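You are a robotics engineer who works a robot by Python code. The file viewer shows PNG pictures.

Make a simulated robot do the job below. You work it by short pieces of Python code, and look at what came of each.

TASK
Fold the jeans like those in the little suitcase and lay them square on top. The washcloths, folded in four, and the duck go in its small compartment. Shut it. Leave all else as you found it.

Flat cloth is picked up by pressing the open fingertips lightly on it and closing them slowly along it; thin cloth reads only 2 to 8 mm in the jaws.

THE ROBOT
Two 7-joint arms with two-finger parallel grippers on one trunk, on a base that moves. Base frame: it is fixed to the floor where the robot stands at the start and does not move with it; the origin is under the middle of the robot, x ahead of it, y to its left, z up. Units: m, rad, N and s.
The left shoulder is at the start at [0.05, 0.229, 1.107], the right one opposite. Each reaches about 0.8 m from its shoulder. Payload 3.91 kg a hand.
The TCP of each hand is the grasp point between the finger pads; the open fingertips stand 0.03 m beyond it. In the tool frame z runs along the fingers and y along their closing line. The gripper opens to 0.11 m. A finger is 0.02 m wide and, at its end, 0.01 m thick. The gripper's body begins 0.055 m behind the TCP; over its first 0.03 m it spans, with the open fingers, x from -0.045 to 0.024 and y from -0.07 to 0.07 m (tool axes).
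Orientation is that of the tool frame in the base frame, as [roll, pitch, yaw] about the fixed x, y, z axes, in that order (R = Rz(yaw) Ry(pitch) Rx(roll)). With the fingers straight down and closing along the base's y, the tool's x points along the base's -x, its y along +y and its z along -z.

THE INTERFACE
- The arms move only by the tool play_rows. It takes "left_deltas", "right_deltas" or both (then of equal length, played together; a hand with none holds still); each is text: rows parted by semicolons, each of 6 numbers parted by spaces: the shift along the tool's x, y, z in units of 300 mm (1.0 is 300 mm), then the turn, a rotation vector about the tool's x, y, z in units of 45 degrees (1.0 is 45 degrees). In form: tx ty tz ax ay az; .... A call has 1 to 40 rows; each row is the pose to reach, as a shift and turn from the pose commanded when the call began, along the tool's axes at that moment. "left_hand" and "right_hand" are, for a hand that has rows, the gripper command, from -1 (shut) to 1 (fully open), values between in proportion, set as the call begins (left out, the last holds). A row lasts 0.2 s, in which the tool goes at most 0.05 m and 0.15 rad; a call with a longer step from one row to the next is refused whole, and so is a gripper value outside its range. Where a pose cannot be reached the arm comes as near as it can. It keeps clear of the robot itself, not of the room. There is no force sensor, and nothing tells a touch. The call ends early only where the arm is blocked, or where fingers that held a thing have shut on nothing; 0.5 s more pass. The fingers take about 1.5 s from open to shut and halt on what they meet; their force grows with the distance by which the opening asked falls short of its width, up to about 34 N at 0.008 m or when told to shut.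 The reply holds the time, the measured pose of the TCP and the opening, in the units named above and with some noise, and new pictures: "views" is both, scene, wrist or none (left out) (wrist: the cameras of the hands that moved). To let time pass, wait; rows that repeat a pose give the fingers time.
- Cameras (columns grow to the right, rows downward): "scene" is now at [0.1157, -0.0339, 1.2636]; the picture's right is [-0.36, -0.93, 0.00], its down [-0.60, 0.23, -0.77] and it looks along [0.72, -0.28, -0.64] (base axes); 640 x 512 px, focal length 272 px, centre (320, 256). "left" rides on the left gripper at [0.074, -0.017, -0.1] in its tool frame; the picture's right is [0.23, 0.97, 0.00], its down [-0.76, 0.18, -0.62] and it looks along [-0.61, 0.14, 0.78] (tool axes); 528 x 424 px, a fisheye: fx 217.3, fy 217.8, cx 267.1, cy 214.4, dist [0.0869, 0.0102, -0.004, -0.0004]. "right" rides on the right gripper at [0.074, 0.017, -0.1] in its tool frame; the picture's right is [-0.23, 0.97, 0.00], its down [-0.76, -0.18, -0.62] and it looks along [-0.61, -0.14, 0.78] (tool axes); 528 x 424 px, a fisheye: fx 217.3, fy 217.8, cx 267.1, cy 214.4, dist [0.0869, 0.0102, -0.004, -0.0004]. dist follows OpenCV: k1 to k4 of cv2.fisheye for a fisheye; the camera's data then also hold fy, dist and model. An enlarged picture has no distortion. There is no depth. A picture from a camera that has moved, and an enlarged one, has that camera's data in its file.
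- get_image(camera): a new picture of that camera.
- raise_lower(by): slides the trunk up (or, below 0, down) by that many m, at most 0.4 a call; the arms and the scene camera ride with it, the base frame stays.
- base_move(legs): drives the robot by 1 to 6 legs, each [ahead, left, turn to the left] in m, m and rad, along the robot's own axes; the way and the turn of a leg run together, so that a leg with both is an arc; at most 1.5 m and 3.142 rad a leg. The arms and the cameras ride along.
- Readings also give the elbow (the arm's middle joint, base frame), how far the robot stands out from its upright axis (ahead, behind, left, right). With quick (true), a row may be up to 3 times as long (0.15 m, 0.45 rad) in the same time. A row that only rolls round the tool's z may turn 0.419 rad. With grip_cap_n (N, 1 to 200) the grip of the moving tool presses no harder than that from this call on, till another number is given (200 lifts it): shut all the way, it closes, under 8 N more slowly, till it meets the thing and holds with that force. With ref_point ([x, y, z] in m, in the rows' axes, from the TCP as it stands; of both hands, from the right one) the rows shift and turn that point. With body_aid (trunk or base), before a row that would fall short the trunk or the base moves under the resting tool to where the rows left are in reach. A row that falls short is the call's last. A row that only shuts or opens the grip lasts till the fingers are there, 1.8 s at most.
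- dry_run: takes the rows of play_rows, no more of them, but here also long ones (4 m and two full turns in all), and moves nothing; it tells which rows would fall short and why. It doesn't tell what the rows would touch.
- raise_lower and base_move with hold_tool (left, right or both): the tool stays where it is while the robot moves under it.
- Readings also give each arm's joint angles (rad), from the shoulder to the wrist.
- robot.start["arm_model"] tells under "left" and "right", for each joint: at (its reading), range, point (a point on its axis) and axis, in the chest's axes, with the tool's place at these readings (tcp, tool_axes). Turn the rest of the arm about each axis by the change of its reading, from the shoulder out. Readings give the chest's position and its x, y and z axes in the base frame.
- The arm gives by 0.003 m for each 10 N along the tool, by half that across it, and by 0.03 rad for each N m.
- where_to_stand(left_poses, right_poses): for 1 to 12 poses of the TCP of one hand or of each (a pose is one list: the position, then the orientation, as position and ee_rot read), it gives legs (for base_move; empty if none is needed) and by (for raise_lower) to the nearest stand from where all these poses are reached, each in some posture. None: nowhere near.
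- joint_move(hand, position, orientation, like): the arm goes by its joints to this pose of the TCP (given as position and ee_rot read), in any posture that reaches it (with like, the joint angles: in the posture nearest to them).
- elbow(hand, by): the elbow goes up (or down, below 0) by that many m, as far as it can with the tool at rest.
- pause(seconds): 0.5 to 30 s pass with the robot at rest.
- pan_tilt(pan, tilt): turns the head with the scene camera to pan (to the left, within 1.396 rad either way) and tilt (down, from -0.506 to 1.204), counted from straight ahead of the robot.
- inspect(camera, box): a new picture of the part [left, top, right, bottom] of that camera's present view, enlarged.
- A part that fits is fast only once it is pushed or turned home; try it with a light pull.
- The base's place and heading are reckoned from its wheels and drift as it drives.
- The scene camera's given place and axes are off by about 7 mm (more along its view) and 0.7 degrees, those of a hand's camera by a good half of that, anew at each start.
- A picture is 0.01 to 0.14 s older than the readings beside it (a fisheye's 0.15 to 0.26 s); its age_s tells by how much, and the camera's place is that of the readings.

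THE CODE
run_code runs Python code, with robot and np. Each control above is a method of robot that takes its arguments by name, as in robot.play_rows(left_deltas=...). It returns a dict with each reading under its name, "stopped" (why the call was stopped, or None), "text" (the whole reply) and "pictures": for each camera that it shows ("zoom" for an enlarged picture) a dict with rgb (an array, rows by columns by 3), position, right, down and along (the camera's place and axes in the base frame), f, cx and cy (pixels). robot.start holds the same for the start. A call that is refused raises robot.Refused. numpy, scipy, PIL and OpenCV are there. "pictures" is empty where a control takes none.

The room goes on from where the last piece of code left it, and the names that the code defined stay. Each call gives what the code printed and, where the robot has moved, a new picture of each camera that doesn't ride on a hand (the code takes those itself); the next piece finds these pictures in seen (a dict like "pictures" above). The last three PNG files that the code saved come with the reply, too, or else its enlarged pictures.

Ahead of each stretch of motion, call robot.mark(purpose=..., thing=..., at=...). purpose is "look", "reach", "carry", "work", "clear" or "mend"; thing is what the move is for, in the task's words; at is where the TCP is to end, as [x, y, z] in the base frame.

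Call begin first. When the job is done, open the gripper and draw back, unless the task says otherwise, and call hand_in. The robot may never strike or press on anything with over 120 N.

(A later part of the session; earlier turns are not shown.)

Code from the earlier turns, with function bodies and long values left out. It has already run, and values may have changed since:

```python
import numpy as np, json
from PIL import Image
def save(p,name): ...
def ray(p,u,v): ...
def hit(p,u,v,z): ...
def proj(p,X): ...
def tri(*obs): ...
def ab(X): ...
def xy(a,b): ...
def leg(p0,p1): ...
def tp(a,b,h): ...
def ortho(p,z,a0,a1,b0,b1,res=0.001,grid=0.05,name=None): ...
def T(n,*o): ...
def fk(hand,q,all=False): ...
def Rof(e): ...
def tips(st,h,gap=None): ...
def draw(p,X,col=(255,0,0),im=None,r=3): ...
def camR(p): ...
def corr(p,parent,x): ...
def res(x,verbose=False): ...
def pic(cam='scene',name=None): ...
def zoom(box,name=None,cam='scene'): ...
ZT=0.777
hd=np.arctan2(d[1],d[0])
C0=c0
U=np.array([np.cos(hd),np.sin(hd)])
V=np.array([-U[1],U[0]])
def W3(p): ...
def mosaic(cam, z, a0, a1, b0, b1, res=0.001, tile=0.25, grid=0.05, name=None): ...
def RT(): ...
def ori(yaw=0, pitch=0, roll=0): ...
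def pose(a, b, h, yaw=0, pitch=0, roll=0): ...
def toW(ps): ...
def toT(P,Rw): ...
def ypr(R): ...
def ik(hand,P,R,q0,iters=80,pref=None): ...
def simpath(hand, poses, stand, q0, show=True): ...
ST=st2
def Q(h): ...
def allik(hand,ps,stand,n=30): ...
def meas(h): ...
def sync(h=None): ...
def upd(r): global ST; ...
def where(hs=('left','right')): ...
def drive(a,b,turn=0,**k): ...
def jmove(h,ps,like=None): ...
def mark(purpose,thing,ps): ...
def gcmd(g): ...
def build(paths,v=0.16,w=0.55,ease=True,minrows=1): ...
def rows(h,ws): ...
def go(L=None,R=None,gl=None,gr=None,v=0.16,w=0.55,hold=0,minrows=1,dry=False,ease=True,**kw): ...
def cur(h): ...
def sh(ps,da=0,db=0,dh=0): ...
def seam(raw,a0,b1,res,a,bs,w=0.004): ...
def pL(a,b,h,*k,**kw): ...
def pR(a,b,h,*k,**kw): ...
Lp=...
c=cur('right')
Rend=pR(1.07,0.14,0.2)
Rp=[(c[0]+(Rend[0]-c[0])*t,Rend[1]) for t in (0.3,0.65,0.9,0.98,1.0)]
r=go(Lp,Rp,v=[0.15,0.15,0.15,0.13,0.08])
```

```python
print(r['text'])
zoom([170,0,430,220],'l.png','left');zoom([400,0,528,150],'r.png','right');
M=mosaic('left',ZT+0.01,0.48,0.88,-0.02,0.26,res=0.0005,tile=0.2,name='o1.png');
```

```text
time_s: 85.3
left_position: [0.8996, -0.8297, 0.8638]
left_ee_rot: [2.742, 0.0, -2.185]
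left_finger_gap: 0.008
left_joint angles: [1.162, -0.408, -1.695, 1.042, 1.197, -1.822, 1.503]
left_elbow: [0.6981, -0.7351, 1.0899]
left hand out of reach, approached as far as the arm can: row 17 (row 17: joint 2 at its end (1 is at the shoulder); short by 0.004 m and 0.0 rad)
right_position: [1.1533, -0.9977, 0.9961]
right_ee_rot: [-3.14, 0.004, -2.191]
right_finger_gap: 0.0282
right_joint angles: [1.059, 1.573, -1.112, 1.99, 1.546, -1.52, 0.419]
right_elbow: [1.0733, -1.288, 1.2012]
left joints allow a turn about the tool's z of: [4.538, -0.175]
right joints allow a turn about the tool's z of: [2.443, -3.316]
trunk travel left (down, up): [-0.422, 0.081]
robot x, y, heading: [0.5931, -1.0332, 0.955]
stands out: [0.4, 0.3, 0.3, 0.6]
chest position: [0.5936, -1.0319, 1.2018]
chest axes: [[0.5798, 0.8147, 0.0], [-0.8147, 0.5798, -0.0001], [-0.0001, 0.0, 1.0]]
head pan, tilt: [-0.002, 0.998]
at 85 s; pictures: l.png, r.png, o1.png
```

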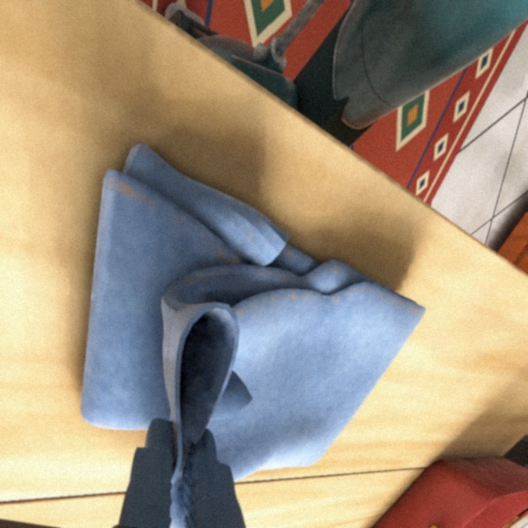

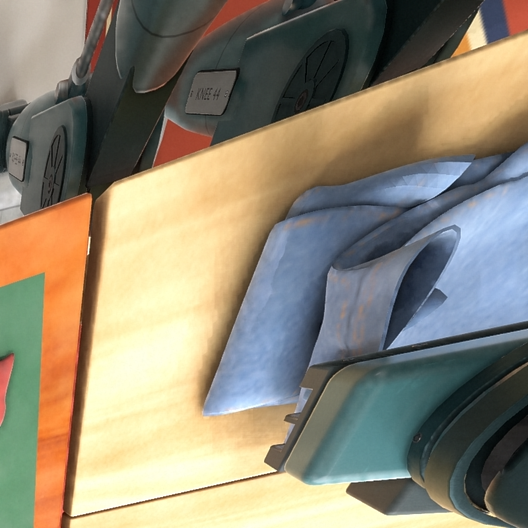

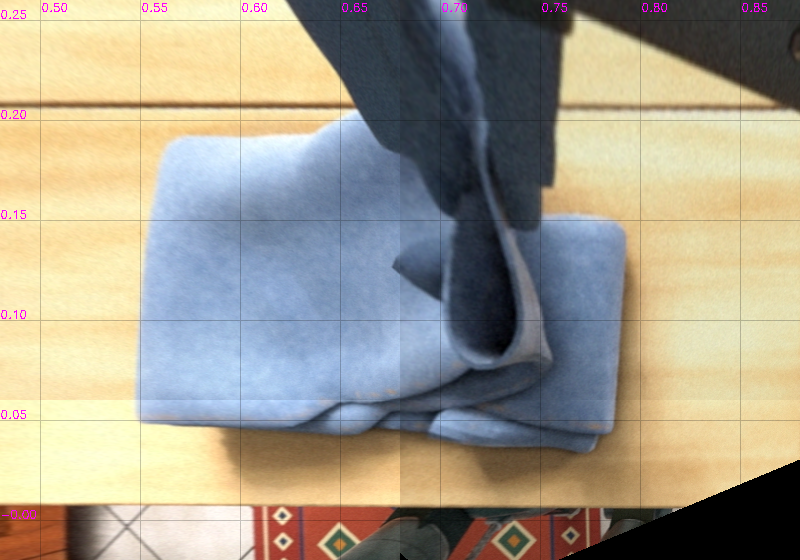

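```python
_go=go
def go(*a,**k):
    r=_go(*a,**k)
    if isinstance(r,dict):
        short=[l for l in r['text'].split('\n') if 'out of reach' in l or 'short' in l]
        if short: print('SHORT:',short);sync()
        if r['stopped'] or short: raise RuntimeError('move did not finish')
    return r
def chk(*a,**k):
    t=_go(*a,**{**k,'dry':True})
    if 'every row is in reach' not in t: raise RuntimeError(t)
def cgo(*a,**k):
    chk(*a,**k);return go(*a,**k)
sync('left')
print(_go(L=[pL(0.766,0.128,0.04,0,0,12),pL(0.805,0.128,0.042,0,0,0),pL(0.80,0.128,0.09,0,0,0)],dry=True))
r=cgo(L=[pL(0.766,0.128,0.04,0,0,12)],v=0.05);where(['left'])
zoom([170,0,430,220],'l.png','left');zoom([400,0,528,150],'r.png','right');
```

```text
every row is in reach
left tip [0.7661 0.1281 0.0356] ypr [ 0.   0.1 12. ] gap 0.0080 | off cmd mm [0.1 0.1 0.6] rot [0.1 0.  0. ] q [ 1.11 -0.3  -1.67  1.18  1.14 -1.66  1.53]
chest [ 0.632  -0.2108  1.2018] turn -0.1 t 86.3
at 86 s; pictures: scene, l.png, r.png
```

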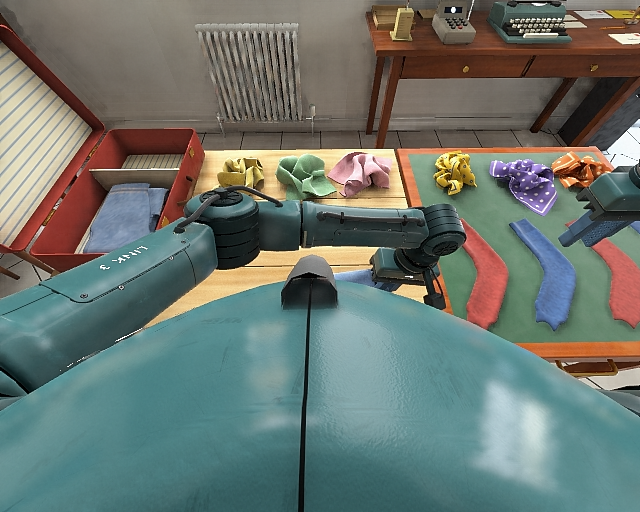

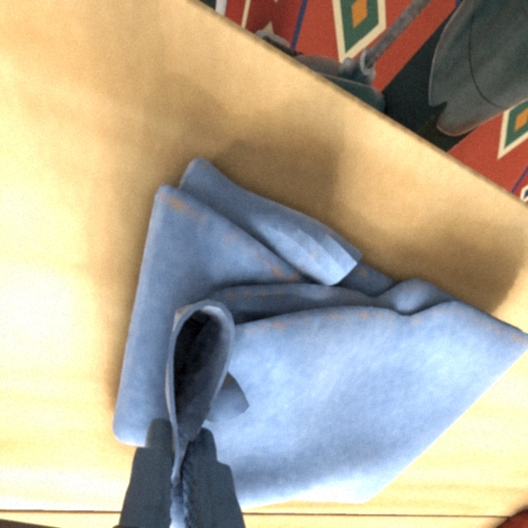

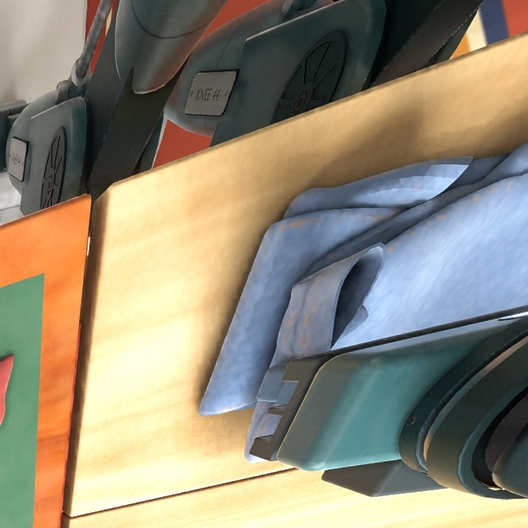

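```python
mark('clear','jeans',pL(0.80,0.125,0.1))
r=cgo(L=[pL(0.777,0.128,0.04,0,0,8)],gl=0.03,v=0.03)
r=cgo(L=[pL(0.815,0.128,0.04,0,0,0),pL(0.82,0.128,0.07,0,0,-2),pL(0.75,0.125,0.13,0,0,-8),pL(0.60,0.12,0.14,0,0,-10),pL(0.56,0.12,0.11,0,0,-10)],v=[0.06,0.1,0.18,0.2,0.14]);where(['left'])
zoom([400,0,528,150],'r.png','right');
M=mosaic('left',ZT+0.015,0.48,0.88,-0.02,0.26,res=0.0005,tile=0.2,name='o1.png');pic('left','l.png');
```

```text
left tip [0.5603 0.1196 0.1052] ypr [ 0.   0.  -9.9] gap 0.0300 | off cmd mm [ 0.3 -0.4  0.2] rot [-0.   0.1  0. ] q [ 1.08  0.67 -1.42  2.17  1.18 -1.48  1.45]
chest [ 0.6321 -0.2109  1.2025] turn -0.1 t 89.9
at 90 s; pictures: scene, r.png, o1.png, l.png
```

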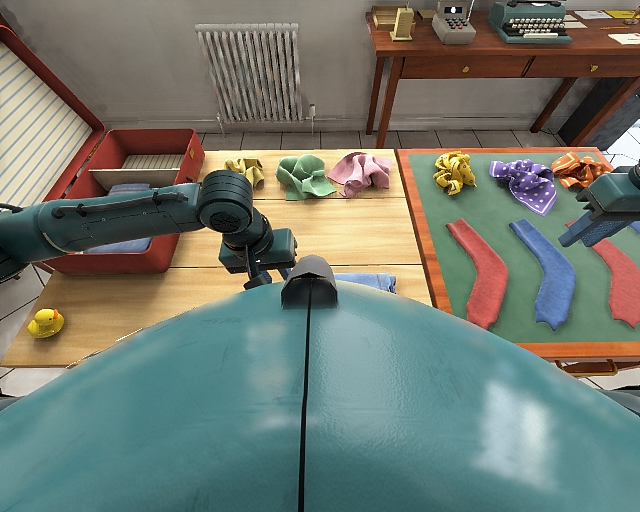

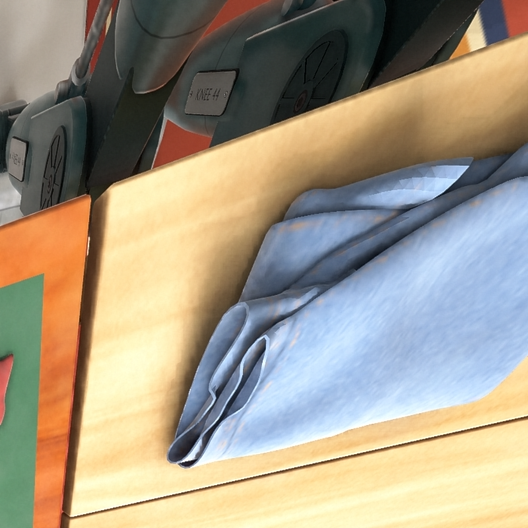

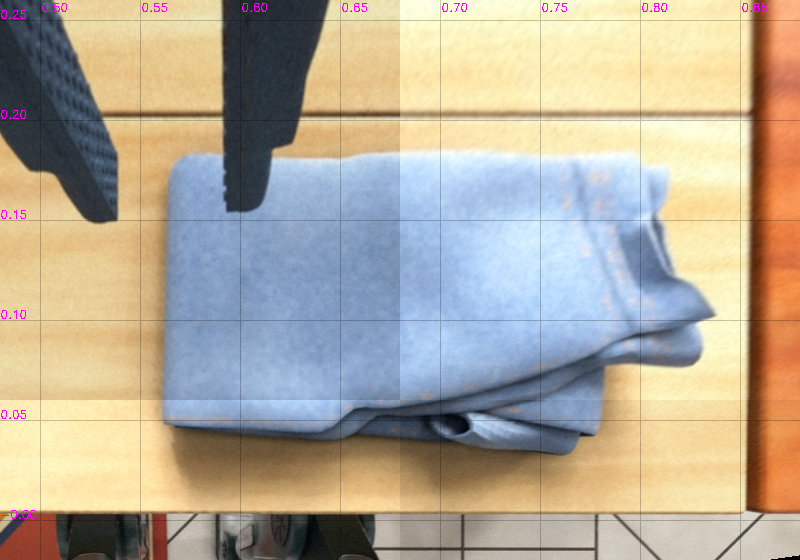

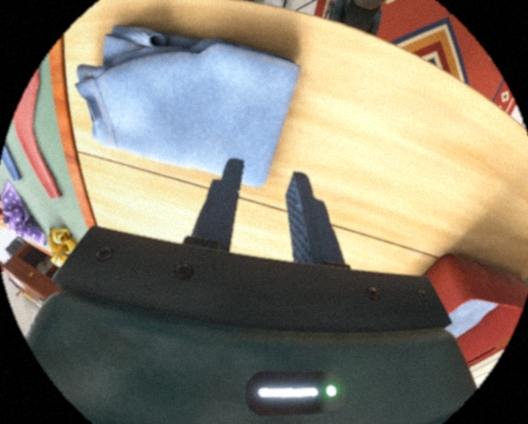

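```python
mark('reach','jeans',pR(0.777,0.118,0.012,0,0,19))
r=cgo(L=[pL(0.57,0.115,0.09,0,0,-13),pL(0.575,0.113,0.07,0,0,-15)],R=[pR(0.90,0.125,0.15,0,0,10),pR(0.795,0.118,0.09,0,0,19)],gl=0.06,gr=0.075,v=0.18);where()
M=mosaic('right',ZT+0.015,0.6,0.9,-0.02,0.26,res=0.0005,tile=0.2,name='o2.png');
M=mosaic('left',ZT+0.008,0.48,0.78,-0.02,0.26,res=0.0005,tile=0.2,name='o1.png');pic('right','r.png');
```

```text
left tip [0.5752 0.1126 0.0652] ypr [ -0.1  -0.1 -14.6] gap 0.0600 | off cmd mm [ 0.2 -0.4  0.2] rot [-0.1  0.4 -0.1] q [ 0.97  0.68 -1.46  2.13  1.08 -1.33  1.42]
right tip [0.7944 0.1183 0.0788] ypr [ 0.   0.1 18.9] gap 0.0748 | off cmd mm [-0.6  0.3 -0.2] rot [ 0.1 -0.1  0. ] q [ 0.86  1.06 -1.28  2.2   1.26 -1.19  1.07]
chest [ 0.6321 -0.2109  1.2028] turn -0.1 t 92.2
at 92 s; pictures: scene, o2.png, o1.png, r.png
```

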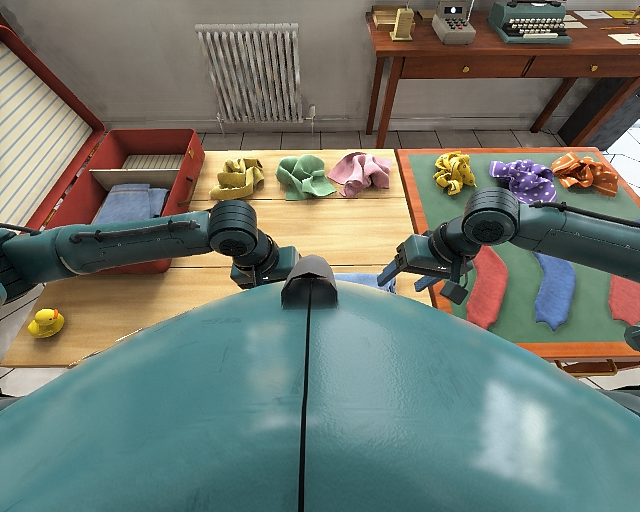

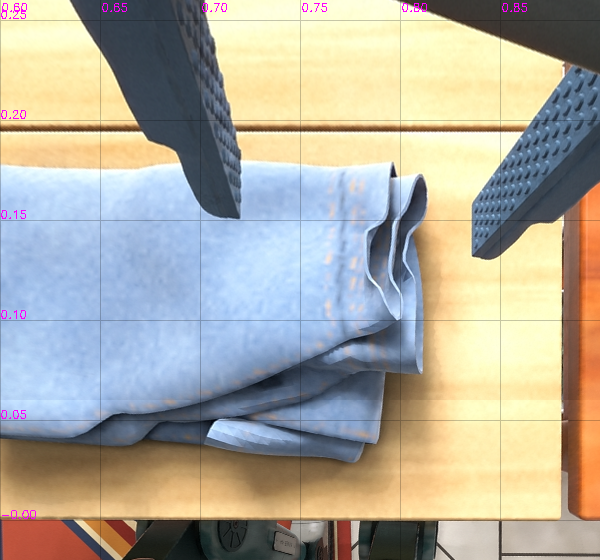

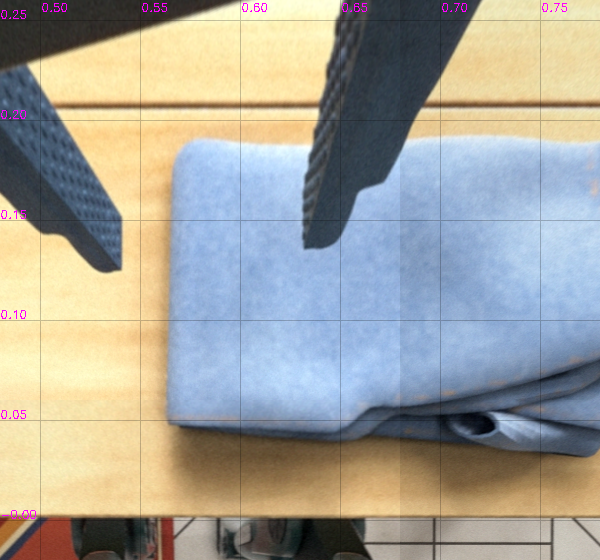

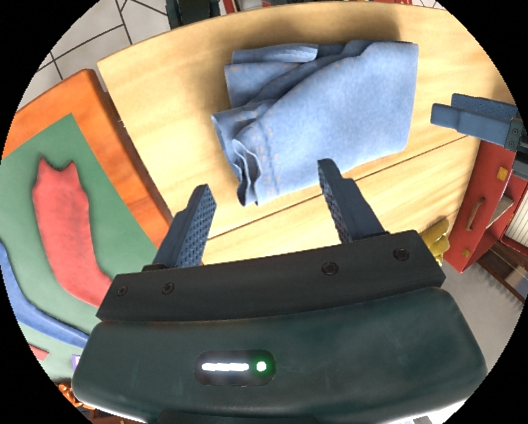

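```python
r=cgo(L=[pL(0.582,0.115,0.035,0,0,-15),pL(0.585,0.115,0.009,0,0,-15)],R=[pR(0.787,0.116,0.045,0,0,18),pR(0.7835,0.116,0.013,0,0,18)],v=[0.1,0.04]);where()
z1=zoom([150,80,400,270],None,'left');z2=zoom([150,80,400,270],None,'right');Image.fromarray(np.hstack([z1['rgb'],z2['rgb']])).save('r.png')
```

```text
left tip [0.5852 0.1141 0.0048] ypr [ -0.1  -0.1 -14.6] gap 0.0600 | off cmd mm [ 0.2 -0.9  0.8] rot [-0.1  0.4 -0.1] q [ 0.89  0.62 -1.53  1.98  0.97 -1.22  1.38]
right tip [0.783  0.1161 0.0048] ypr [ 0.1  0.1 17.9] gap 0.0744 | off cmd mm [-0.5  0.1  2.8] rot [ 0.1 -0.1  0.1] q [ 0.74  0.96 -1.36  2.05  1.09 -1.09  1.05]
chest [ 0.632  -0.2111  1.2034] turn -0.1 t 93.9
at 94 s; pictures: scene, r.png
```

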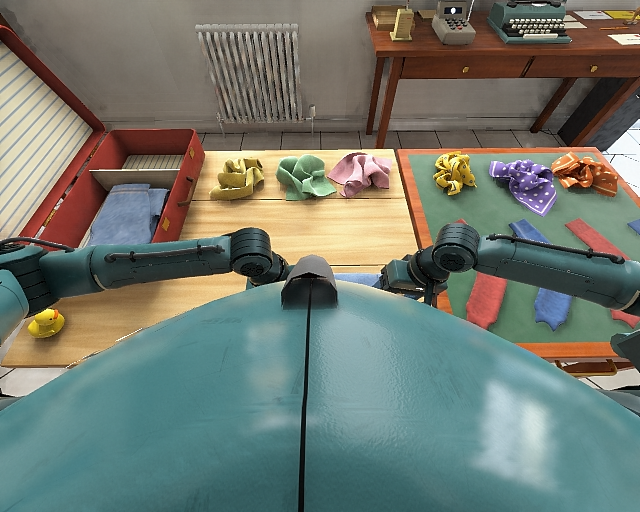

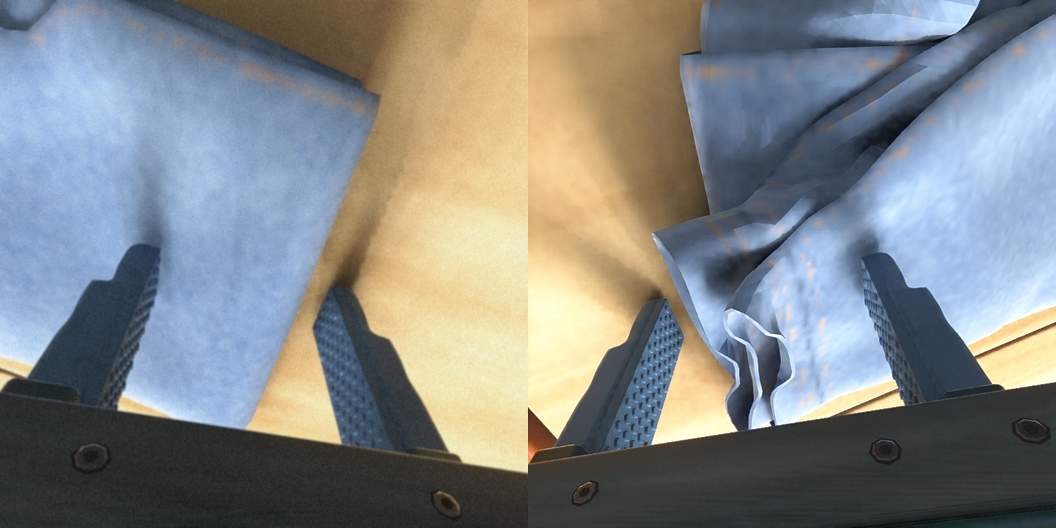

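```python
r=cgo(L=[pL(0.5964,0.115,0.009,0,0,-22)],R=[pR(0.7707,0.116,0.0145,0,0,25)],gl=0.038,gr=0.05,v=0.04);where()
z1=zoom([150,80,400,270],None,'left');z2=zoom([150,80,400,270],None,'right')
r=cgo(L=[pL(0.6065,0.115,0.0115,0,0,-28)],R=[pR(0.759,0.116,0.0175,0,0,31)],gl=0,gr=0,v=0.04,hold=2);where()
z3=zoom([150,80,400,270],None,'left');z4=zoom([150,80,400,270],None,'right')
Image.fromarray(np.vstack([np.hstack([z1['rgb'],z2['rgb']]),np.hstack([z3['rgb'],z4['rgb']])])).save('r.png')
```

```text
left tip [0.596  0.1144 0.0052] ypr [ -0.1   0.  -21.7] gap 0.0380 | off cmd mm [-0.4 -0.6  1.2] rot [ 0.   0.3 -0.1] q [ 0.84  0.66 -1.5   1.99  0.99 -1.09  1.32]
right tip [0.7711 0.1156 0.0043] ypr [ 0.  -0.3 24.5] gap 0.0480 | off cmd mm [ 0.4 -0.4  0.8] rot [-0.3 -0.5  0. ] q [ 0.74  0.98 -1.37  2.03  1.18 -0.96  0.98]
chest [ 0.6321 -0.2112  1.2024] turn -0.1 t 94.8
left tip [0.6065 0.1153 0.0089] ypr [ -0.1   0.  -28. ] gap 0.0096 | off cmd mm [0.  0.3 2.4] rot [ 0.   0.  -0.1] q [ 0.81  0.69 -1.48  1.98  1.03 -0.97  1.25]
right tip [0.7586 0.1164 0.0077] ypr [-0.2  0.1 31.2] gap 0.0160 | off cmd mm [-0.4  0.4  1.2] rot [ 0.1  0.2 -0.2] q [ 0.7   1.   -1.35  2.01  1.27 -0.85  0.88]
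chest [ 0.6318 -0.211   1.2025] turn -0.1 t 96.5
at 96 s; pictures: scene, r.png
```

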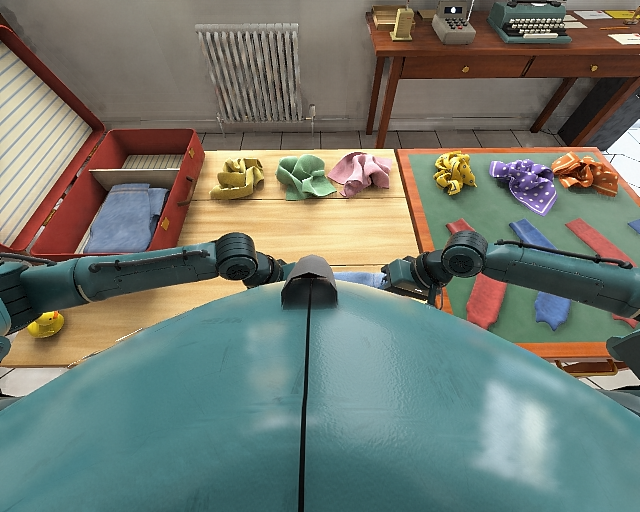

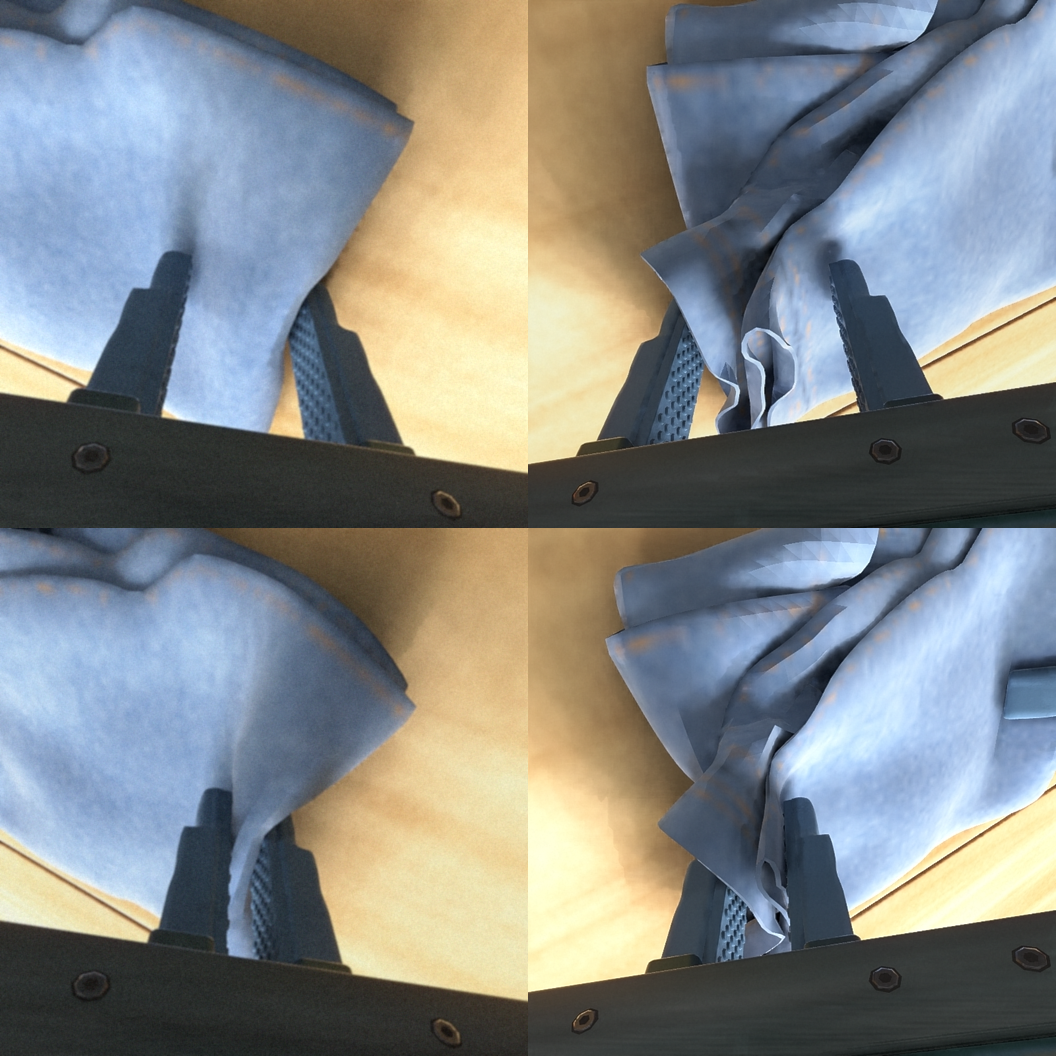

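```python
mark('carry','jeans',pR(0.156,0.4145,0.06,90))
r=cgo(L=[pL(0.6055,0.117,0.05,0,0,-28),pL(0.603,0.15,0.19,0,0,-25)],R=[pR(0.759,0.118,0.055,0,0,30),pR(0.758,0.15,0.195,0,0,25)],v=[0.07,0.13]);where()
pic('left','l.png');pic('right','r.png');
FL=pL(0.156,0.262,0.05,90,0,-10);FR=pR(0.156,0.4145,0.058,90,0,5)
for stand in [(0.26,-0.24,1.14,35),(0.26,-0.24,1.2,35),(0.26,-0.24,1.14,25)]:
    print(stand)
    simpath('left',[pL(0.15,0.15,0.19,50,0,-25),sh(FL,dh=0.12),FL],stand,Q('left'));simpath('right',[pR(0.25,0.27,0.19,50,0,25),sh(FR,dh=0.12),FR],stand,Q('right'))
```

```text
left tip [0.6043 0.1493 0.186 ] ypr [ -0.3   0.1 -25.2] gap 0.0096 | off cmd mm [ 1.3 -0.7  1. ] rot [ 0.1 -0.2 -0.3] q [ 1.16  0.68 -1.26  2.13  1.4  -1.34  1.38]
right tip [0.7571 0.1501 0.1848] ypr [-0.1  0.2 25.4] gap 0.0156 | off cmd mm [-0.9  0.1  0.8] rot [ 0.2  0.4 -0.1] q [ 1.08  0.99 -1.16  2.2   1.54 -1.31  1.12]
chest [ 0.6322 -0.2107  1.2024] turn -0.1 t 98.8
(0.26, -0.24, 1.14, 35)
l [0.15  0.15  0.185] [ 50.   0. -25.] err 0.0000 [ 1.35  0.11 -1.29  1.79  1.28 -1.45  1.87] elb [-0.14 -0.09  0.3 ]
l [0.156 0.262 0.165] [ 90.   0. -10.] err 0.0015 [ 1.62 -0.36 -1.57  0.91  1.51 -1.45  2.24] elb [-0.01 -0.03  0.38]
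l [0.156 0.262 0.045] [ 90.   0. -10.] err 0.0153 [ 1.32 -0.36 -1.57  0.84  1.23 -1.34  2.21] elb [-0.01 -0.03  0.29]
r [0.25  0.27  0.179] [50.  0. 25.] err 0.0001 [ 1.2   1.16 -1.05  1.74  1.88 -1.64  0.33] elb [0.57 0.2  0.32]
r [0.156  0.4145 0.167 ] [90.  0.  5.] err 0.0000 [ 1.47  0.55 -1.24  0.9   1.4  -1.79 -0.63] elb [0.38 0.24 0.34]
r [0.156  0.4145 0.047 ] [90.  0.  5.] err 0.0000 [ 1.29  0.52 -1.29  0.83  1.36 -1.56 -0.68] elb [0.38 0.23 0.29]
(0.26, -0.24, 1.2, 35)
l [0.15  0.15  0.185] [ 50.   0. -25.] err 0.0000 [ 1.23  0.13 -1.36  1.79  1.15 -1.37  1.85] elb [-0.14 -0.1   0.32]
l [0.156 0.262 0.165] [ 90.   0. -10.] err 0.0033 [ 1.46 -0.36 -1.57  0.9   1.36 -1.4   2.24] elb [-0.01 -0.03  0.39]
l [0.156 0.262 0.045] [ 90.   0. -10.] err 0.0407 [ 1.18 -0.36 -1.57  0.72  1.11 -1.26  2.15] elb [-0.   -0.04  0.31]
r [0.25  0.27  0.179] [50.  0. 25.] err 0.0001 [ 1.09  1.16 -1.1   1.73  1.81 -1.51  0.26] elb [0.57 0.2  0.37]
r [0.156  0.4145 0.167 ] [90.  0.  5.] err 0.0002 [ 1.37  0.55 -1.26  0.9   1.38 -1.68 -0.64] elb [0.38 0.24 0.38]
r [0.156  0.4145 0.047 ] [90.  0.  5.] err 0.0000 [ 1.21  0.45 -1.3   0.69  1.34 -1.45 -0.75] elb [0.36 0.22 0.33]
(0.26, -0.24, 1.14, 25)
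l [0.15  0.15  0.185] [ 50.   0. -25.] err 0.0000 [ 1.34  0.31 -1.26  1.95  1.26 -1.47  2.  ] elb [-0.16 -0.06  0.3 ]
l [0.156 0.262 0.165] [ 90.   0. -10.] err 0.0000 [ 1.45 -0.12 -1.33  1.17  1.23 -1.63  2.37] elb [-0.05  0.01  0.33]
l [0.156 0.262 0.045] [ 90.   0. -10.] err 0.0000 [ 1.26 -0.12 -1.47  1.11  1.11 -1.43  2.36] elb [-0.04 -0.    0.27]
r [0.25  0.27  0.179] [50.  0. 25.] err 0.0001 [ 1.29  0.86 -1.12  1.57  1.81 -1.7   0.29] elb [0.56 0.19 0.31]
r [0.156  0.4145 0.167 ] [90.  0.  5.] err 0.0001 [ 1.57  0.13 -1.35  0.39  1.42 -1.72 -0.87] elb [0.33 0.19 0.37]
r [0.156  0.4145 0.047 ] [90.  0.  5.] err 0.0018 [ 1.39 -0.   -1.3   0.13  1.33 -1.5  -1.01] elb [0.3  0.17 0.31]
at 99 s; pictures: scene, l.png, r.png
```

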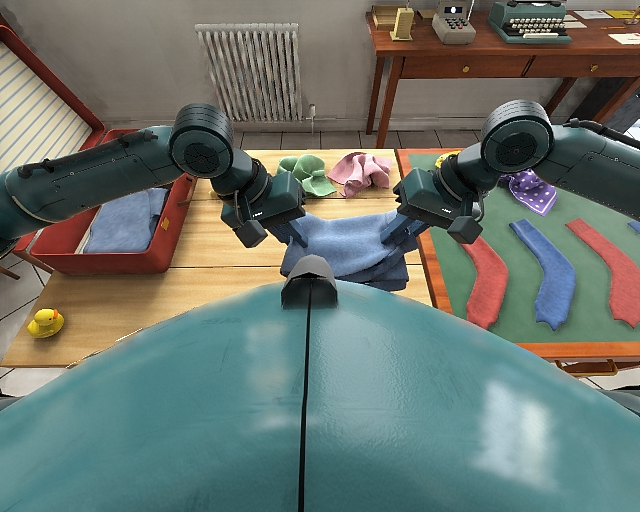

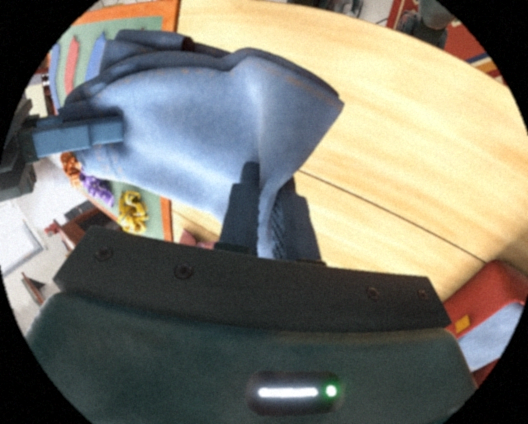

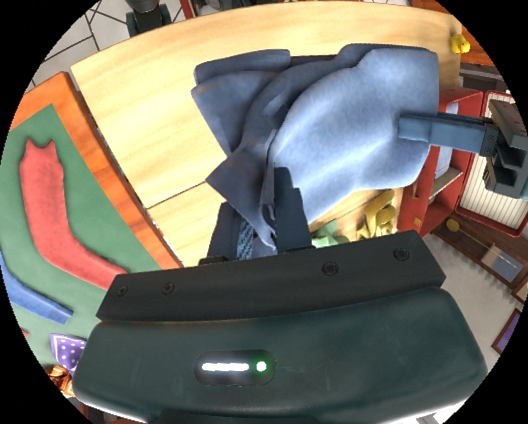

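```python
FL=pL(0.156,0.262,0.05,90,0,-12);FR=pR(0.156,0.4145,0.058,90,0,6)
for a in (0.24,0.27,0.30):
  for tn in (26,30,34):
    stand=(a,-0.22,1.14,tn)
    o1=simpath('left',[pL(0.15,0.15,0.19,50,0,-25),sh(FL,dh=0.12),FL],stand,Q('left'),False);o2=simpath('right',[pR(0.25,0.27,0.19,50,0,25),sh(FR,dh=0.12),FR],stand,Q('right'),False)
    print(stand,'L err %.3f q2 %.2f q4 %.2f'%(o1[-1][1],o1[-1][0][1],o1[-1][0][3]),'R err %.3f q4 %.2f'%(o2[-1][1],o2[-1][0][3]),'legdist %.3f'%np.hypot(a-0.07,0.24))
```

```text
(0.24, -0.22, 1.14, 26) L err 0.000 q2 -0.12 q4 1.22 R err 0.000 q4 0.71 legdist 0.294
(0.24, -0.22, 1.14, 30) L err 0.000 q2 -0.22 q4 1.13 R err 0.000 q4 0.87 legdist 0.294
(0.24, -0.22, 1.14, 34) L err 0.000 q2 -0.31 q4 1.04 R err 0.000 q4 1.00 legdist 0.294
(0.27, -0.22, 1.14, 26) L err 0.000 q2 -0.05 q4 1.27 R err 0.000 q4 0.51 legdist 0.312
(0.27, -0.22, 1.14, 30) L err 0.000 q2 -0.14 q4 1.18 R err 0.000 q4 0.73 legdist 0.312
(0.27, -0.22, 1.14, 34) L err 0.000 q2 -0.24 q4 1.09 R err 0.000 q4 0.88 legdist 0.312
(0.3, -0.22, 1.14, 26) L err 0.000 q2 0.03 q4 1.30 R err 0.004 q4 0.13 legdist 0.332
(0.3, -0.22, 1.14, 30) L err 0.000 q2 -0.07 q4 1.21 R err 0.000 q4 0.52 legdist 0.332
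(0.3, -0.22, 1.14, 34) L err 0.000 q2 -0.17 q4 1.12 R err 0.000 q4 0.73 legdist 0.332
at 99 s; pictures: none, as the robot has not moved
```

```python
def drive2(pts,**k):
    P=[np.array(ST['robot x, y, heading'])]+[tp(a,b,np.pi/2+np.radians(t)) for a,b,t in pts]
    r=upd(robot.base_move(legs=[leg(P[i],P[i+1]) for i in range(len(pts))],**k));sync()
    if r['stopped']: where();raise RuntimeError('base stopped')
    return r
r=drive2([(0.45,-0.235,14),(0.275,-0.228,32)])
r=upd(robot.raise_lower(by=-0.05,hold_tool='both'));sync();where()
pic('left','l.png');pic('right','r.png');
M=mosaic('scene',ZT,-0.05,0.95,-0.05,0.7,name='o1.png');
```

```text
STOPPED: stopped in leg 2: the robot was blocked (the scanner: something stands in the base's way); the commanded pose is now the measured one
left tip [0.2269 0.101  0.1852] ypr [ 20.9   0.2 -25.3] gap 0.0092 | off cmd mm [0. 0. 0.] rot [0. 0. 0.] q [ 1.16  0.68 -1.26  2.13  1.4  -1.34  1.37]
right tip [0.3676 0.1573 0.1836] ypr [21.1  0.2 24.9] gap 0.0148 | off cmd mm [0. 0. 0.] rot [0. 0. 0.] q [ 1.08  0.99 -1.16  2.19  1.53 -1.32  1.13]
chest [ 0.3835 -0.2245  1.2024] turn 21.1 t 106.2
Traceback (most recent call last):
  File "code56", line 7, in <module>
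    r=drive2([(0.45,-0.235,14),(0.275,-0.228,32)])
  File "code56", line 5, in drive2
    if r['stopped']: where();raise RuntimeError('base stopped')
                             ^^^^^^^^^^^^^^^^^^^^^^^^^^^^^^^^^^
RuntimeError: base stopped
at 106 s; pictures: scene
```

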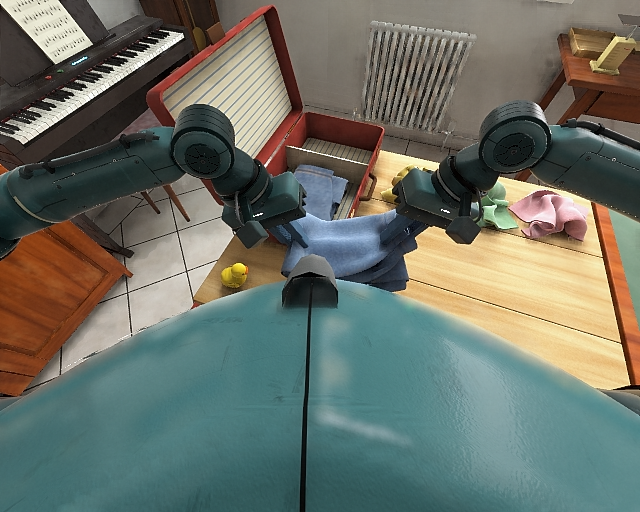

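```python
print(ST['text'])
S=pic('scene');Lp_=pic('left','l.png');Rp_=pic('right','r.png')
for u,v in [(132,276),(20,395),(128,254),(188,222)]: print(ab(hit(S,u,v,0)))
M=mosaic('scene',ZT,-0.1,0.95,-0.1,0.7,name='o1.png');
```

```text
time_s: 106.2
left_position: [0.4299, -0.5404, 0.9893]
left_ee_rot: [-2.7, 0.003, -1.82]
left_finger_gap: 0.0092
left_joint angles: [1.157, 0.677, -1.26, 2.133, 1.401, -1.339, 1.374]
left_elbow: [0.056, -0.5251, 1.106]
right_position: [0.602, -0.5818, 0.9878]
right_ee_rot: [2.707, 0.004, -1.817]
right_finger_gap: 0.0148
right_joint angles: [1.082, 0.986, -1.164, 2.194, 1.531, -1.318, 1.126]
right_elbow: [0.899, -0.8039, 1.122]
trunk travel left (down, up): [-0.422, 0.081]
robot x, y, heading: [0.3812, -0.8989, 1.325]
stands out: [0.41, 0.3, 0.47, 0.54]
chest position: [0.3827, -0.8998, 1.2024]
chest axes: [[0.2432, 0.97, -0.0001], [-0.97, 0.2432, 0.0], [0.0001, 0.0001, 1.0]]
head pan, tilt: [-0.002, 0.998]
stopped in leg 2: the robot was blocked (the scanner: something stands in the base's way); the commanded pose is now the measured one
[-0.8844  0.1733  0.    ]
[-0.9302 -0.4795  0.    ]
[-1.0088  0.283   0.    ]
[-0.8237  0.6121  0.    ]
at 106 s; pictures: l.png, r.png, o1.png
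```

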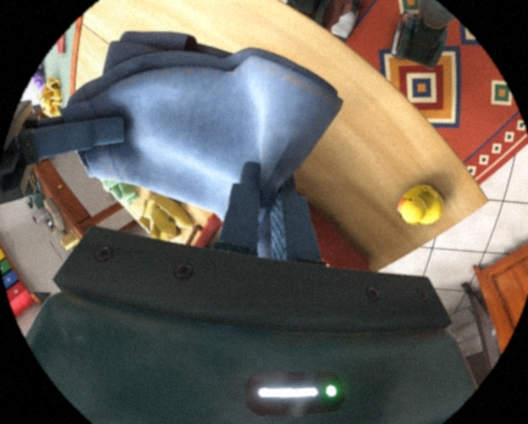

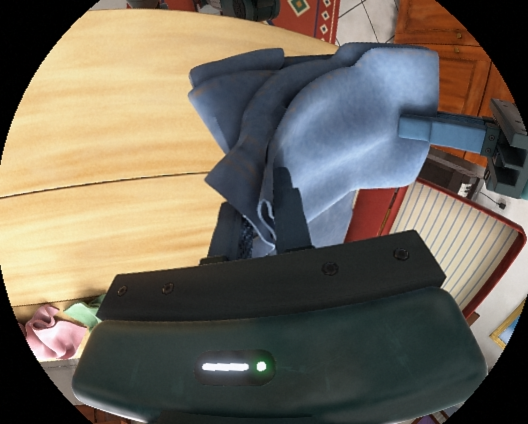

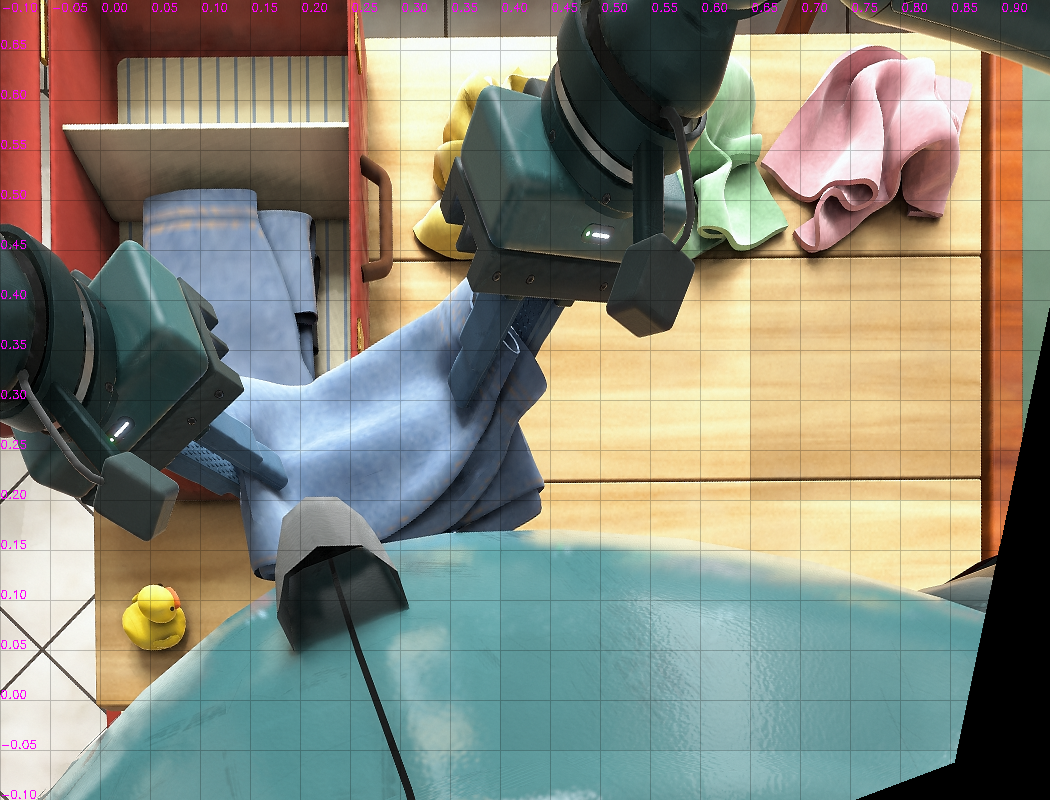

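```python
for stand in [(0.315,-0.235,1.13,38)]:
    FL=pL(0.15,0.264,0.05,90,0,-12);FR=pR(0.15,0.4165,0.058,90,5,4)
    simpath('left',[pL(0.15,0.15,0.19,50,0,-25),sh(FL,dh=0.12),FL],stand,Q('left'));simpath('right',[pR(0.25,0.27,0.19,50,0,25),sh(FR,dh=0.12),FR],stand,Q('right'))
mark('carry','jeans',FR)
r=drive2([(0.385,-0.243,36),(0.318,-0.236,38)]);where()
```

```text
l [0.15  0.15  0.185] [ 50.   0. -25.] err 0.0001 [ 1.37  0.19 -1.26  1.77  1.35 -1.45  1.73] elb [-0.11 -0.12  0.3 ]
l [0.15  0.264 0.165] [ 90.   0. -12.] err 0.0001 [ 1.5  -0.28 -1.35  0.98  1.26 -1.55  2.13] elb [ 0.01 -0.04  0.34]
l [0.15  0.264 0.045] [ 90.   0. -12.] err 0.0001 [ 1.3  -0.28 -1.49  0.92  1.16 -1.36  2.12] elb [ 0.01 -0.05  0.28]
r [0.25  0.27  0.179] [50.  0. 25.] err 0.0000 [ 1.24  1.09 -1.05  1.73  1.86 -1.63  0.44] elb [0.58 0.23 0.31]
r [0.15   0.4165 0.167 ] [90.  5.  4.] err 0.0000 [ 1.49  0.52 -1.23  0.87  1.43 -1.72 -0.58] elb [0.4  0.25 0.34]
r [0.15   0.4165 0.047 ] [90.  5.  4.] err 0.0000 [ 1.3   0.5  -1.27  0.82  1.39 -1.5  -0.63] elb [0.4  0.24 0.28]
STOPPED: stopped in leg 1: the robot was blocked (the scanner: something stands in the base's way); the commanded pose is now the measured one
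left tip [0.2254 0.0999 0.1847] ypr [ 21.3   0.2 -25.2] gap 0.0092 | off cmd mm [0. 0. 0.] rot [0. 0. 0.] q [ 1.16  0.68 -1.26  2.13  1.4  -1.34  1.37]
right tip [0.3644 0.1571 0.1828] ypr [21.5  0.2 24.9] gap 0.0148 | off cmd mm [0. 0. 0.] rot [0. 0. 0.] q [ 1.08  0.98 -1.17  2.19  1.53 -1.32  1.13]
chest [ 0.3838 -0.2244  1.2024] turn 21.5 t 108.7
Traceback (most recent call last):
  File "code58", line 6, in <module>
    r=drive2([(0.385,-0.243,36),(0.318,-0.236,38)]);where()
  File "code56", line 5, in drive2
    if r['stopped']: where();raise RuntimeError('base stopped')
                             ^^^^^^^^^^^^^^^^^^^^^^^^^^^^^^^^^^
RuntimeError: base stopped
at 109 s; pictures: scene
```

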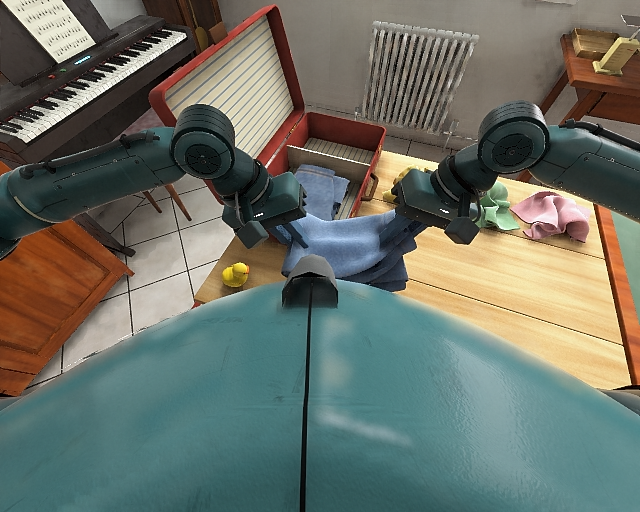

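```python
r=drive2([(0.418,-0.288,21.5),(0.372,-0.298,38),(0.326,-0.242,38)]);where()
```

```text
STOPPED: stopped in leg 3: the robot was blocked (the scanner: something stands in the base's way); the commanded pose is now the measured one
left tip [0.0916 0.0084 0.1848] ypr [ 38.2   0.2 -25.2] gap 0.0092 | off cmd mm [0. 0. 0.] rot [0. 0. 0.] q [ 1.16  0.68 -1.26  2.13  1.4  -1.34  1.37]
right tip [0.2083 0.1037 0.1828] ypr [38.5  0.2 24.9] gap 0.0148 | off cmd mm [0. 0. 0.] rot [0. 0. 0.] q [ 1.08  0.98 -1.17  2.19  1.53 -1.32  1.13]
chest [ 0.3378 -0.2555  1.2023] turn 38.2 t 114.2
Traceback (most recent call last):
  File "code59", line 2, in <module>
    r=drive2([(0.418,-0.288,21.5),(0.372,-0.298,38),(0.326,-0.242,38)]);where()
  File "code56", line 5, in drive2
    if r['stopped']: where();raise RuntimeError('base stopped')
                             ^^^^^^^^^^^^^^^^^^^^^^^^^^^^^^^^^^
RuntimeError: base stopped
at 114 s; pictures: scene
```

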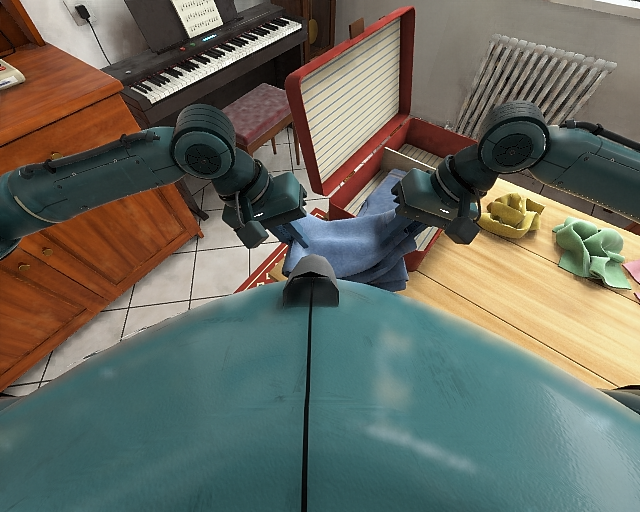

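```python
def stand_now(z=None):
    c=ab(ST['chest position']);return (c[0],c[1],c[2] if z is None else z,np.degrees(ST['robot x, y, heading'][2]-hd-np.pi/2))
FL=pL(0.15,0.264,0.05,90,0,-15);FR=pR(0.15,0.4165,0.058,90,7,0)
for z in (1.12,):
    simpath('left',[pL(0.11,0.15,0.19,60,0,-22),sh(FL,dh=0.12),FL],stand_now(z),Q('left'));simpath('right',[pR(0.19,0.27,0.19,60,0,15),sh(FR,dh=0.12),FR],stand_now(z),Q('right'))
r=upd(robot.raise_lower(by=-0.08,hold_tool='both'));sync();where()
M=mosaic('scene',ZT,-0.1,0.95,-0.1,0.7,name='o1.png');pic('left','l.png');pic('right','r.png');
```

```text
l [0.11  0.15  0.185] [ 60.   0. -22.] err 0.0001 [ 1.42  0.23 -1.24  1.65  1.37 -1.5   1.75] elb [-0.1  -0.15  0.3 ]
l [0.15  0.264 0.165] [ 90.   0. -15.] err 0.0001 [ 1.52 -0.28 -1.34  0.9   1.26 -1.5   2.06] elb [ 0.03 -0.06  0.33]
l [0.15  0.264 0.045] [ 90.   0. -15.] err 0.0001 [ 1.32 -0.28 -1.47  0.85  1.16 -1.31  2.05] elb [ 0.03 -0.07  0.27]
r [0.19  0.27  0.179] [60.  0. 15.] err 0.0001 [ 1.41  0.75 -1.17  1.47  1.67 -1.77  0.35] elb [0.5  0.23 0.31]
r [0.15   0.4165 0.167 ] [90.  7.  0.] err 0.0000 [ 1.54  0.46 -1.27  0.75  1.41 -1.64 -0.63] elb [0.4  0.22 0.34]
r [0.15   0.4165 0.047 ] [90.  7.  0.] err 0.0000 [ 1.35  0.44 -1.3   0.71  1.39 -1.43 -0.66] elb [0.4  0.22 0.28]
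left tip [0.0921 0.0093 0.1857] ypr [ 38.2   0.2 -25.3] gap 0.0092 | off cmd mm [0. 0. 0.] rot [0. 0. 0.] q [ 1.31  0.64 -1.15  2.13  1.58 -1.46  1.44]
right tip [0.208  0.1031 0.1835] ypr [38.5  0.2 25. ] gap 0.0148 | off cmd mm [0. 0. 0.] rot [0. 0. 0.] q [ 1.25  0.96 -1.06  2.2   1.71 -1.46  1.2 ]
chest [ 0.3379 -0.2557  1.1239] turn 38.2 t 116.1
at 116 s; pictures: scene, o1.png, l.png, r.png
```

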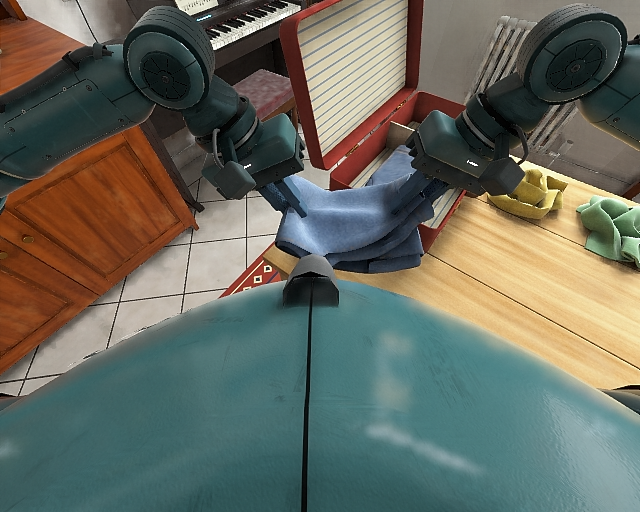

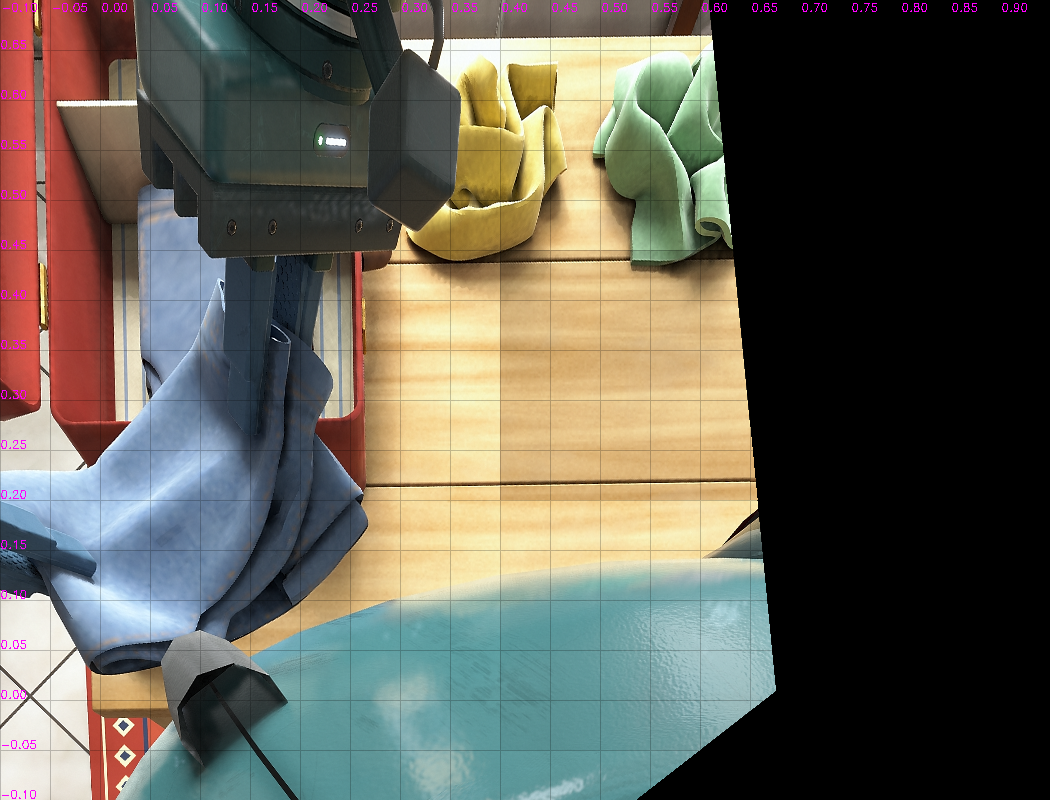

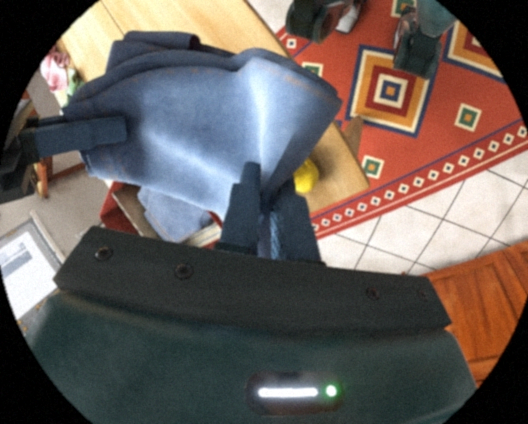

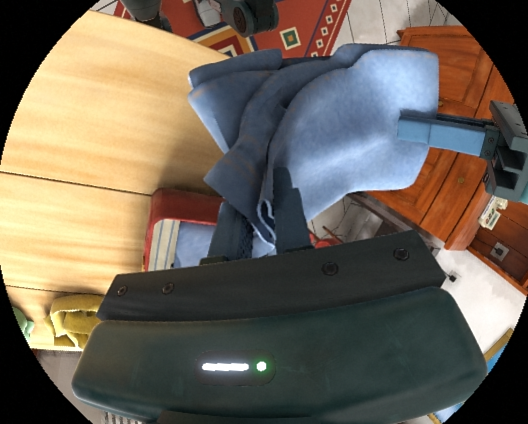

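```python
def rereg(da,db,dth,piv=(0.3,0.3)):
    # table features appear shifted by (da,db) at piv and turned by dth
    global C0,hd,U,V
    pw=xy(piv[0]+da,piv[1]+db);hd+=dth;U=np.array([np.cos(hd),np.sin(hd)]);V=np.array([-U[1],U[0]]);C0=pw-piv[0]*U-piv[1]*V
rereg(-0.014,0.0,0.011)
M=mosaic('left',ZT-0.005,-0.1,0.5,-0.1,0.55,name='o1.png');M=mosaic('right',ZT-0.011,-0.0,0.7,-0.1,0.7,name='o2.png');where()
```

```text
left tip [0.1029 0.0115 0.1857] ypr [ 37.6   0.2 -25.3] gap 0.0092 | off cmd mm [0. 0. 0.] rot [0. 0. 0.] q [ 1.31  0.64 -1.15  2.13  1.58 -1.46  1.44]
right tip [0.2198 0.1039 0.1835] ypr [37.9  0.2 25. ] gap 0.0148 | off cmd mm [0. 0. 0.] rot [0. 0. 0.] q [ 1.25  0.96 -1.06  2.2   1.71 -1.46  1.2 ]
chest [ 0.3457 -0.2563  1.1239] turn 37.6 t 116.1
at 116 s; pictures: o1.png, o2.png
```

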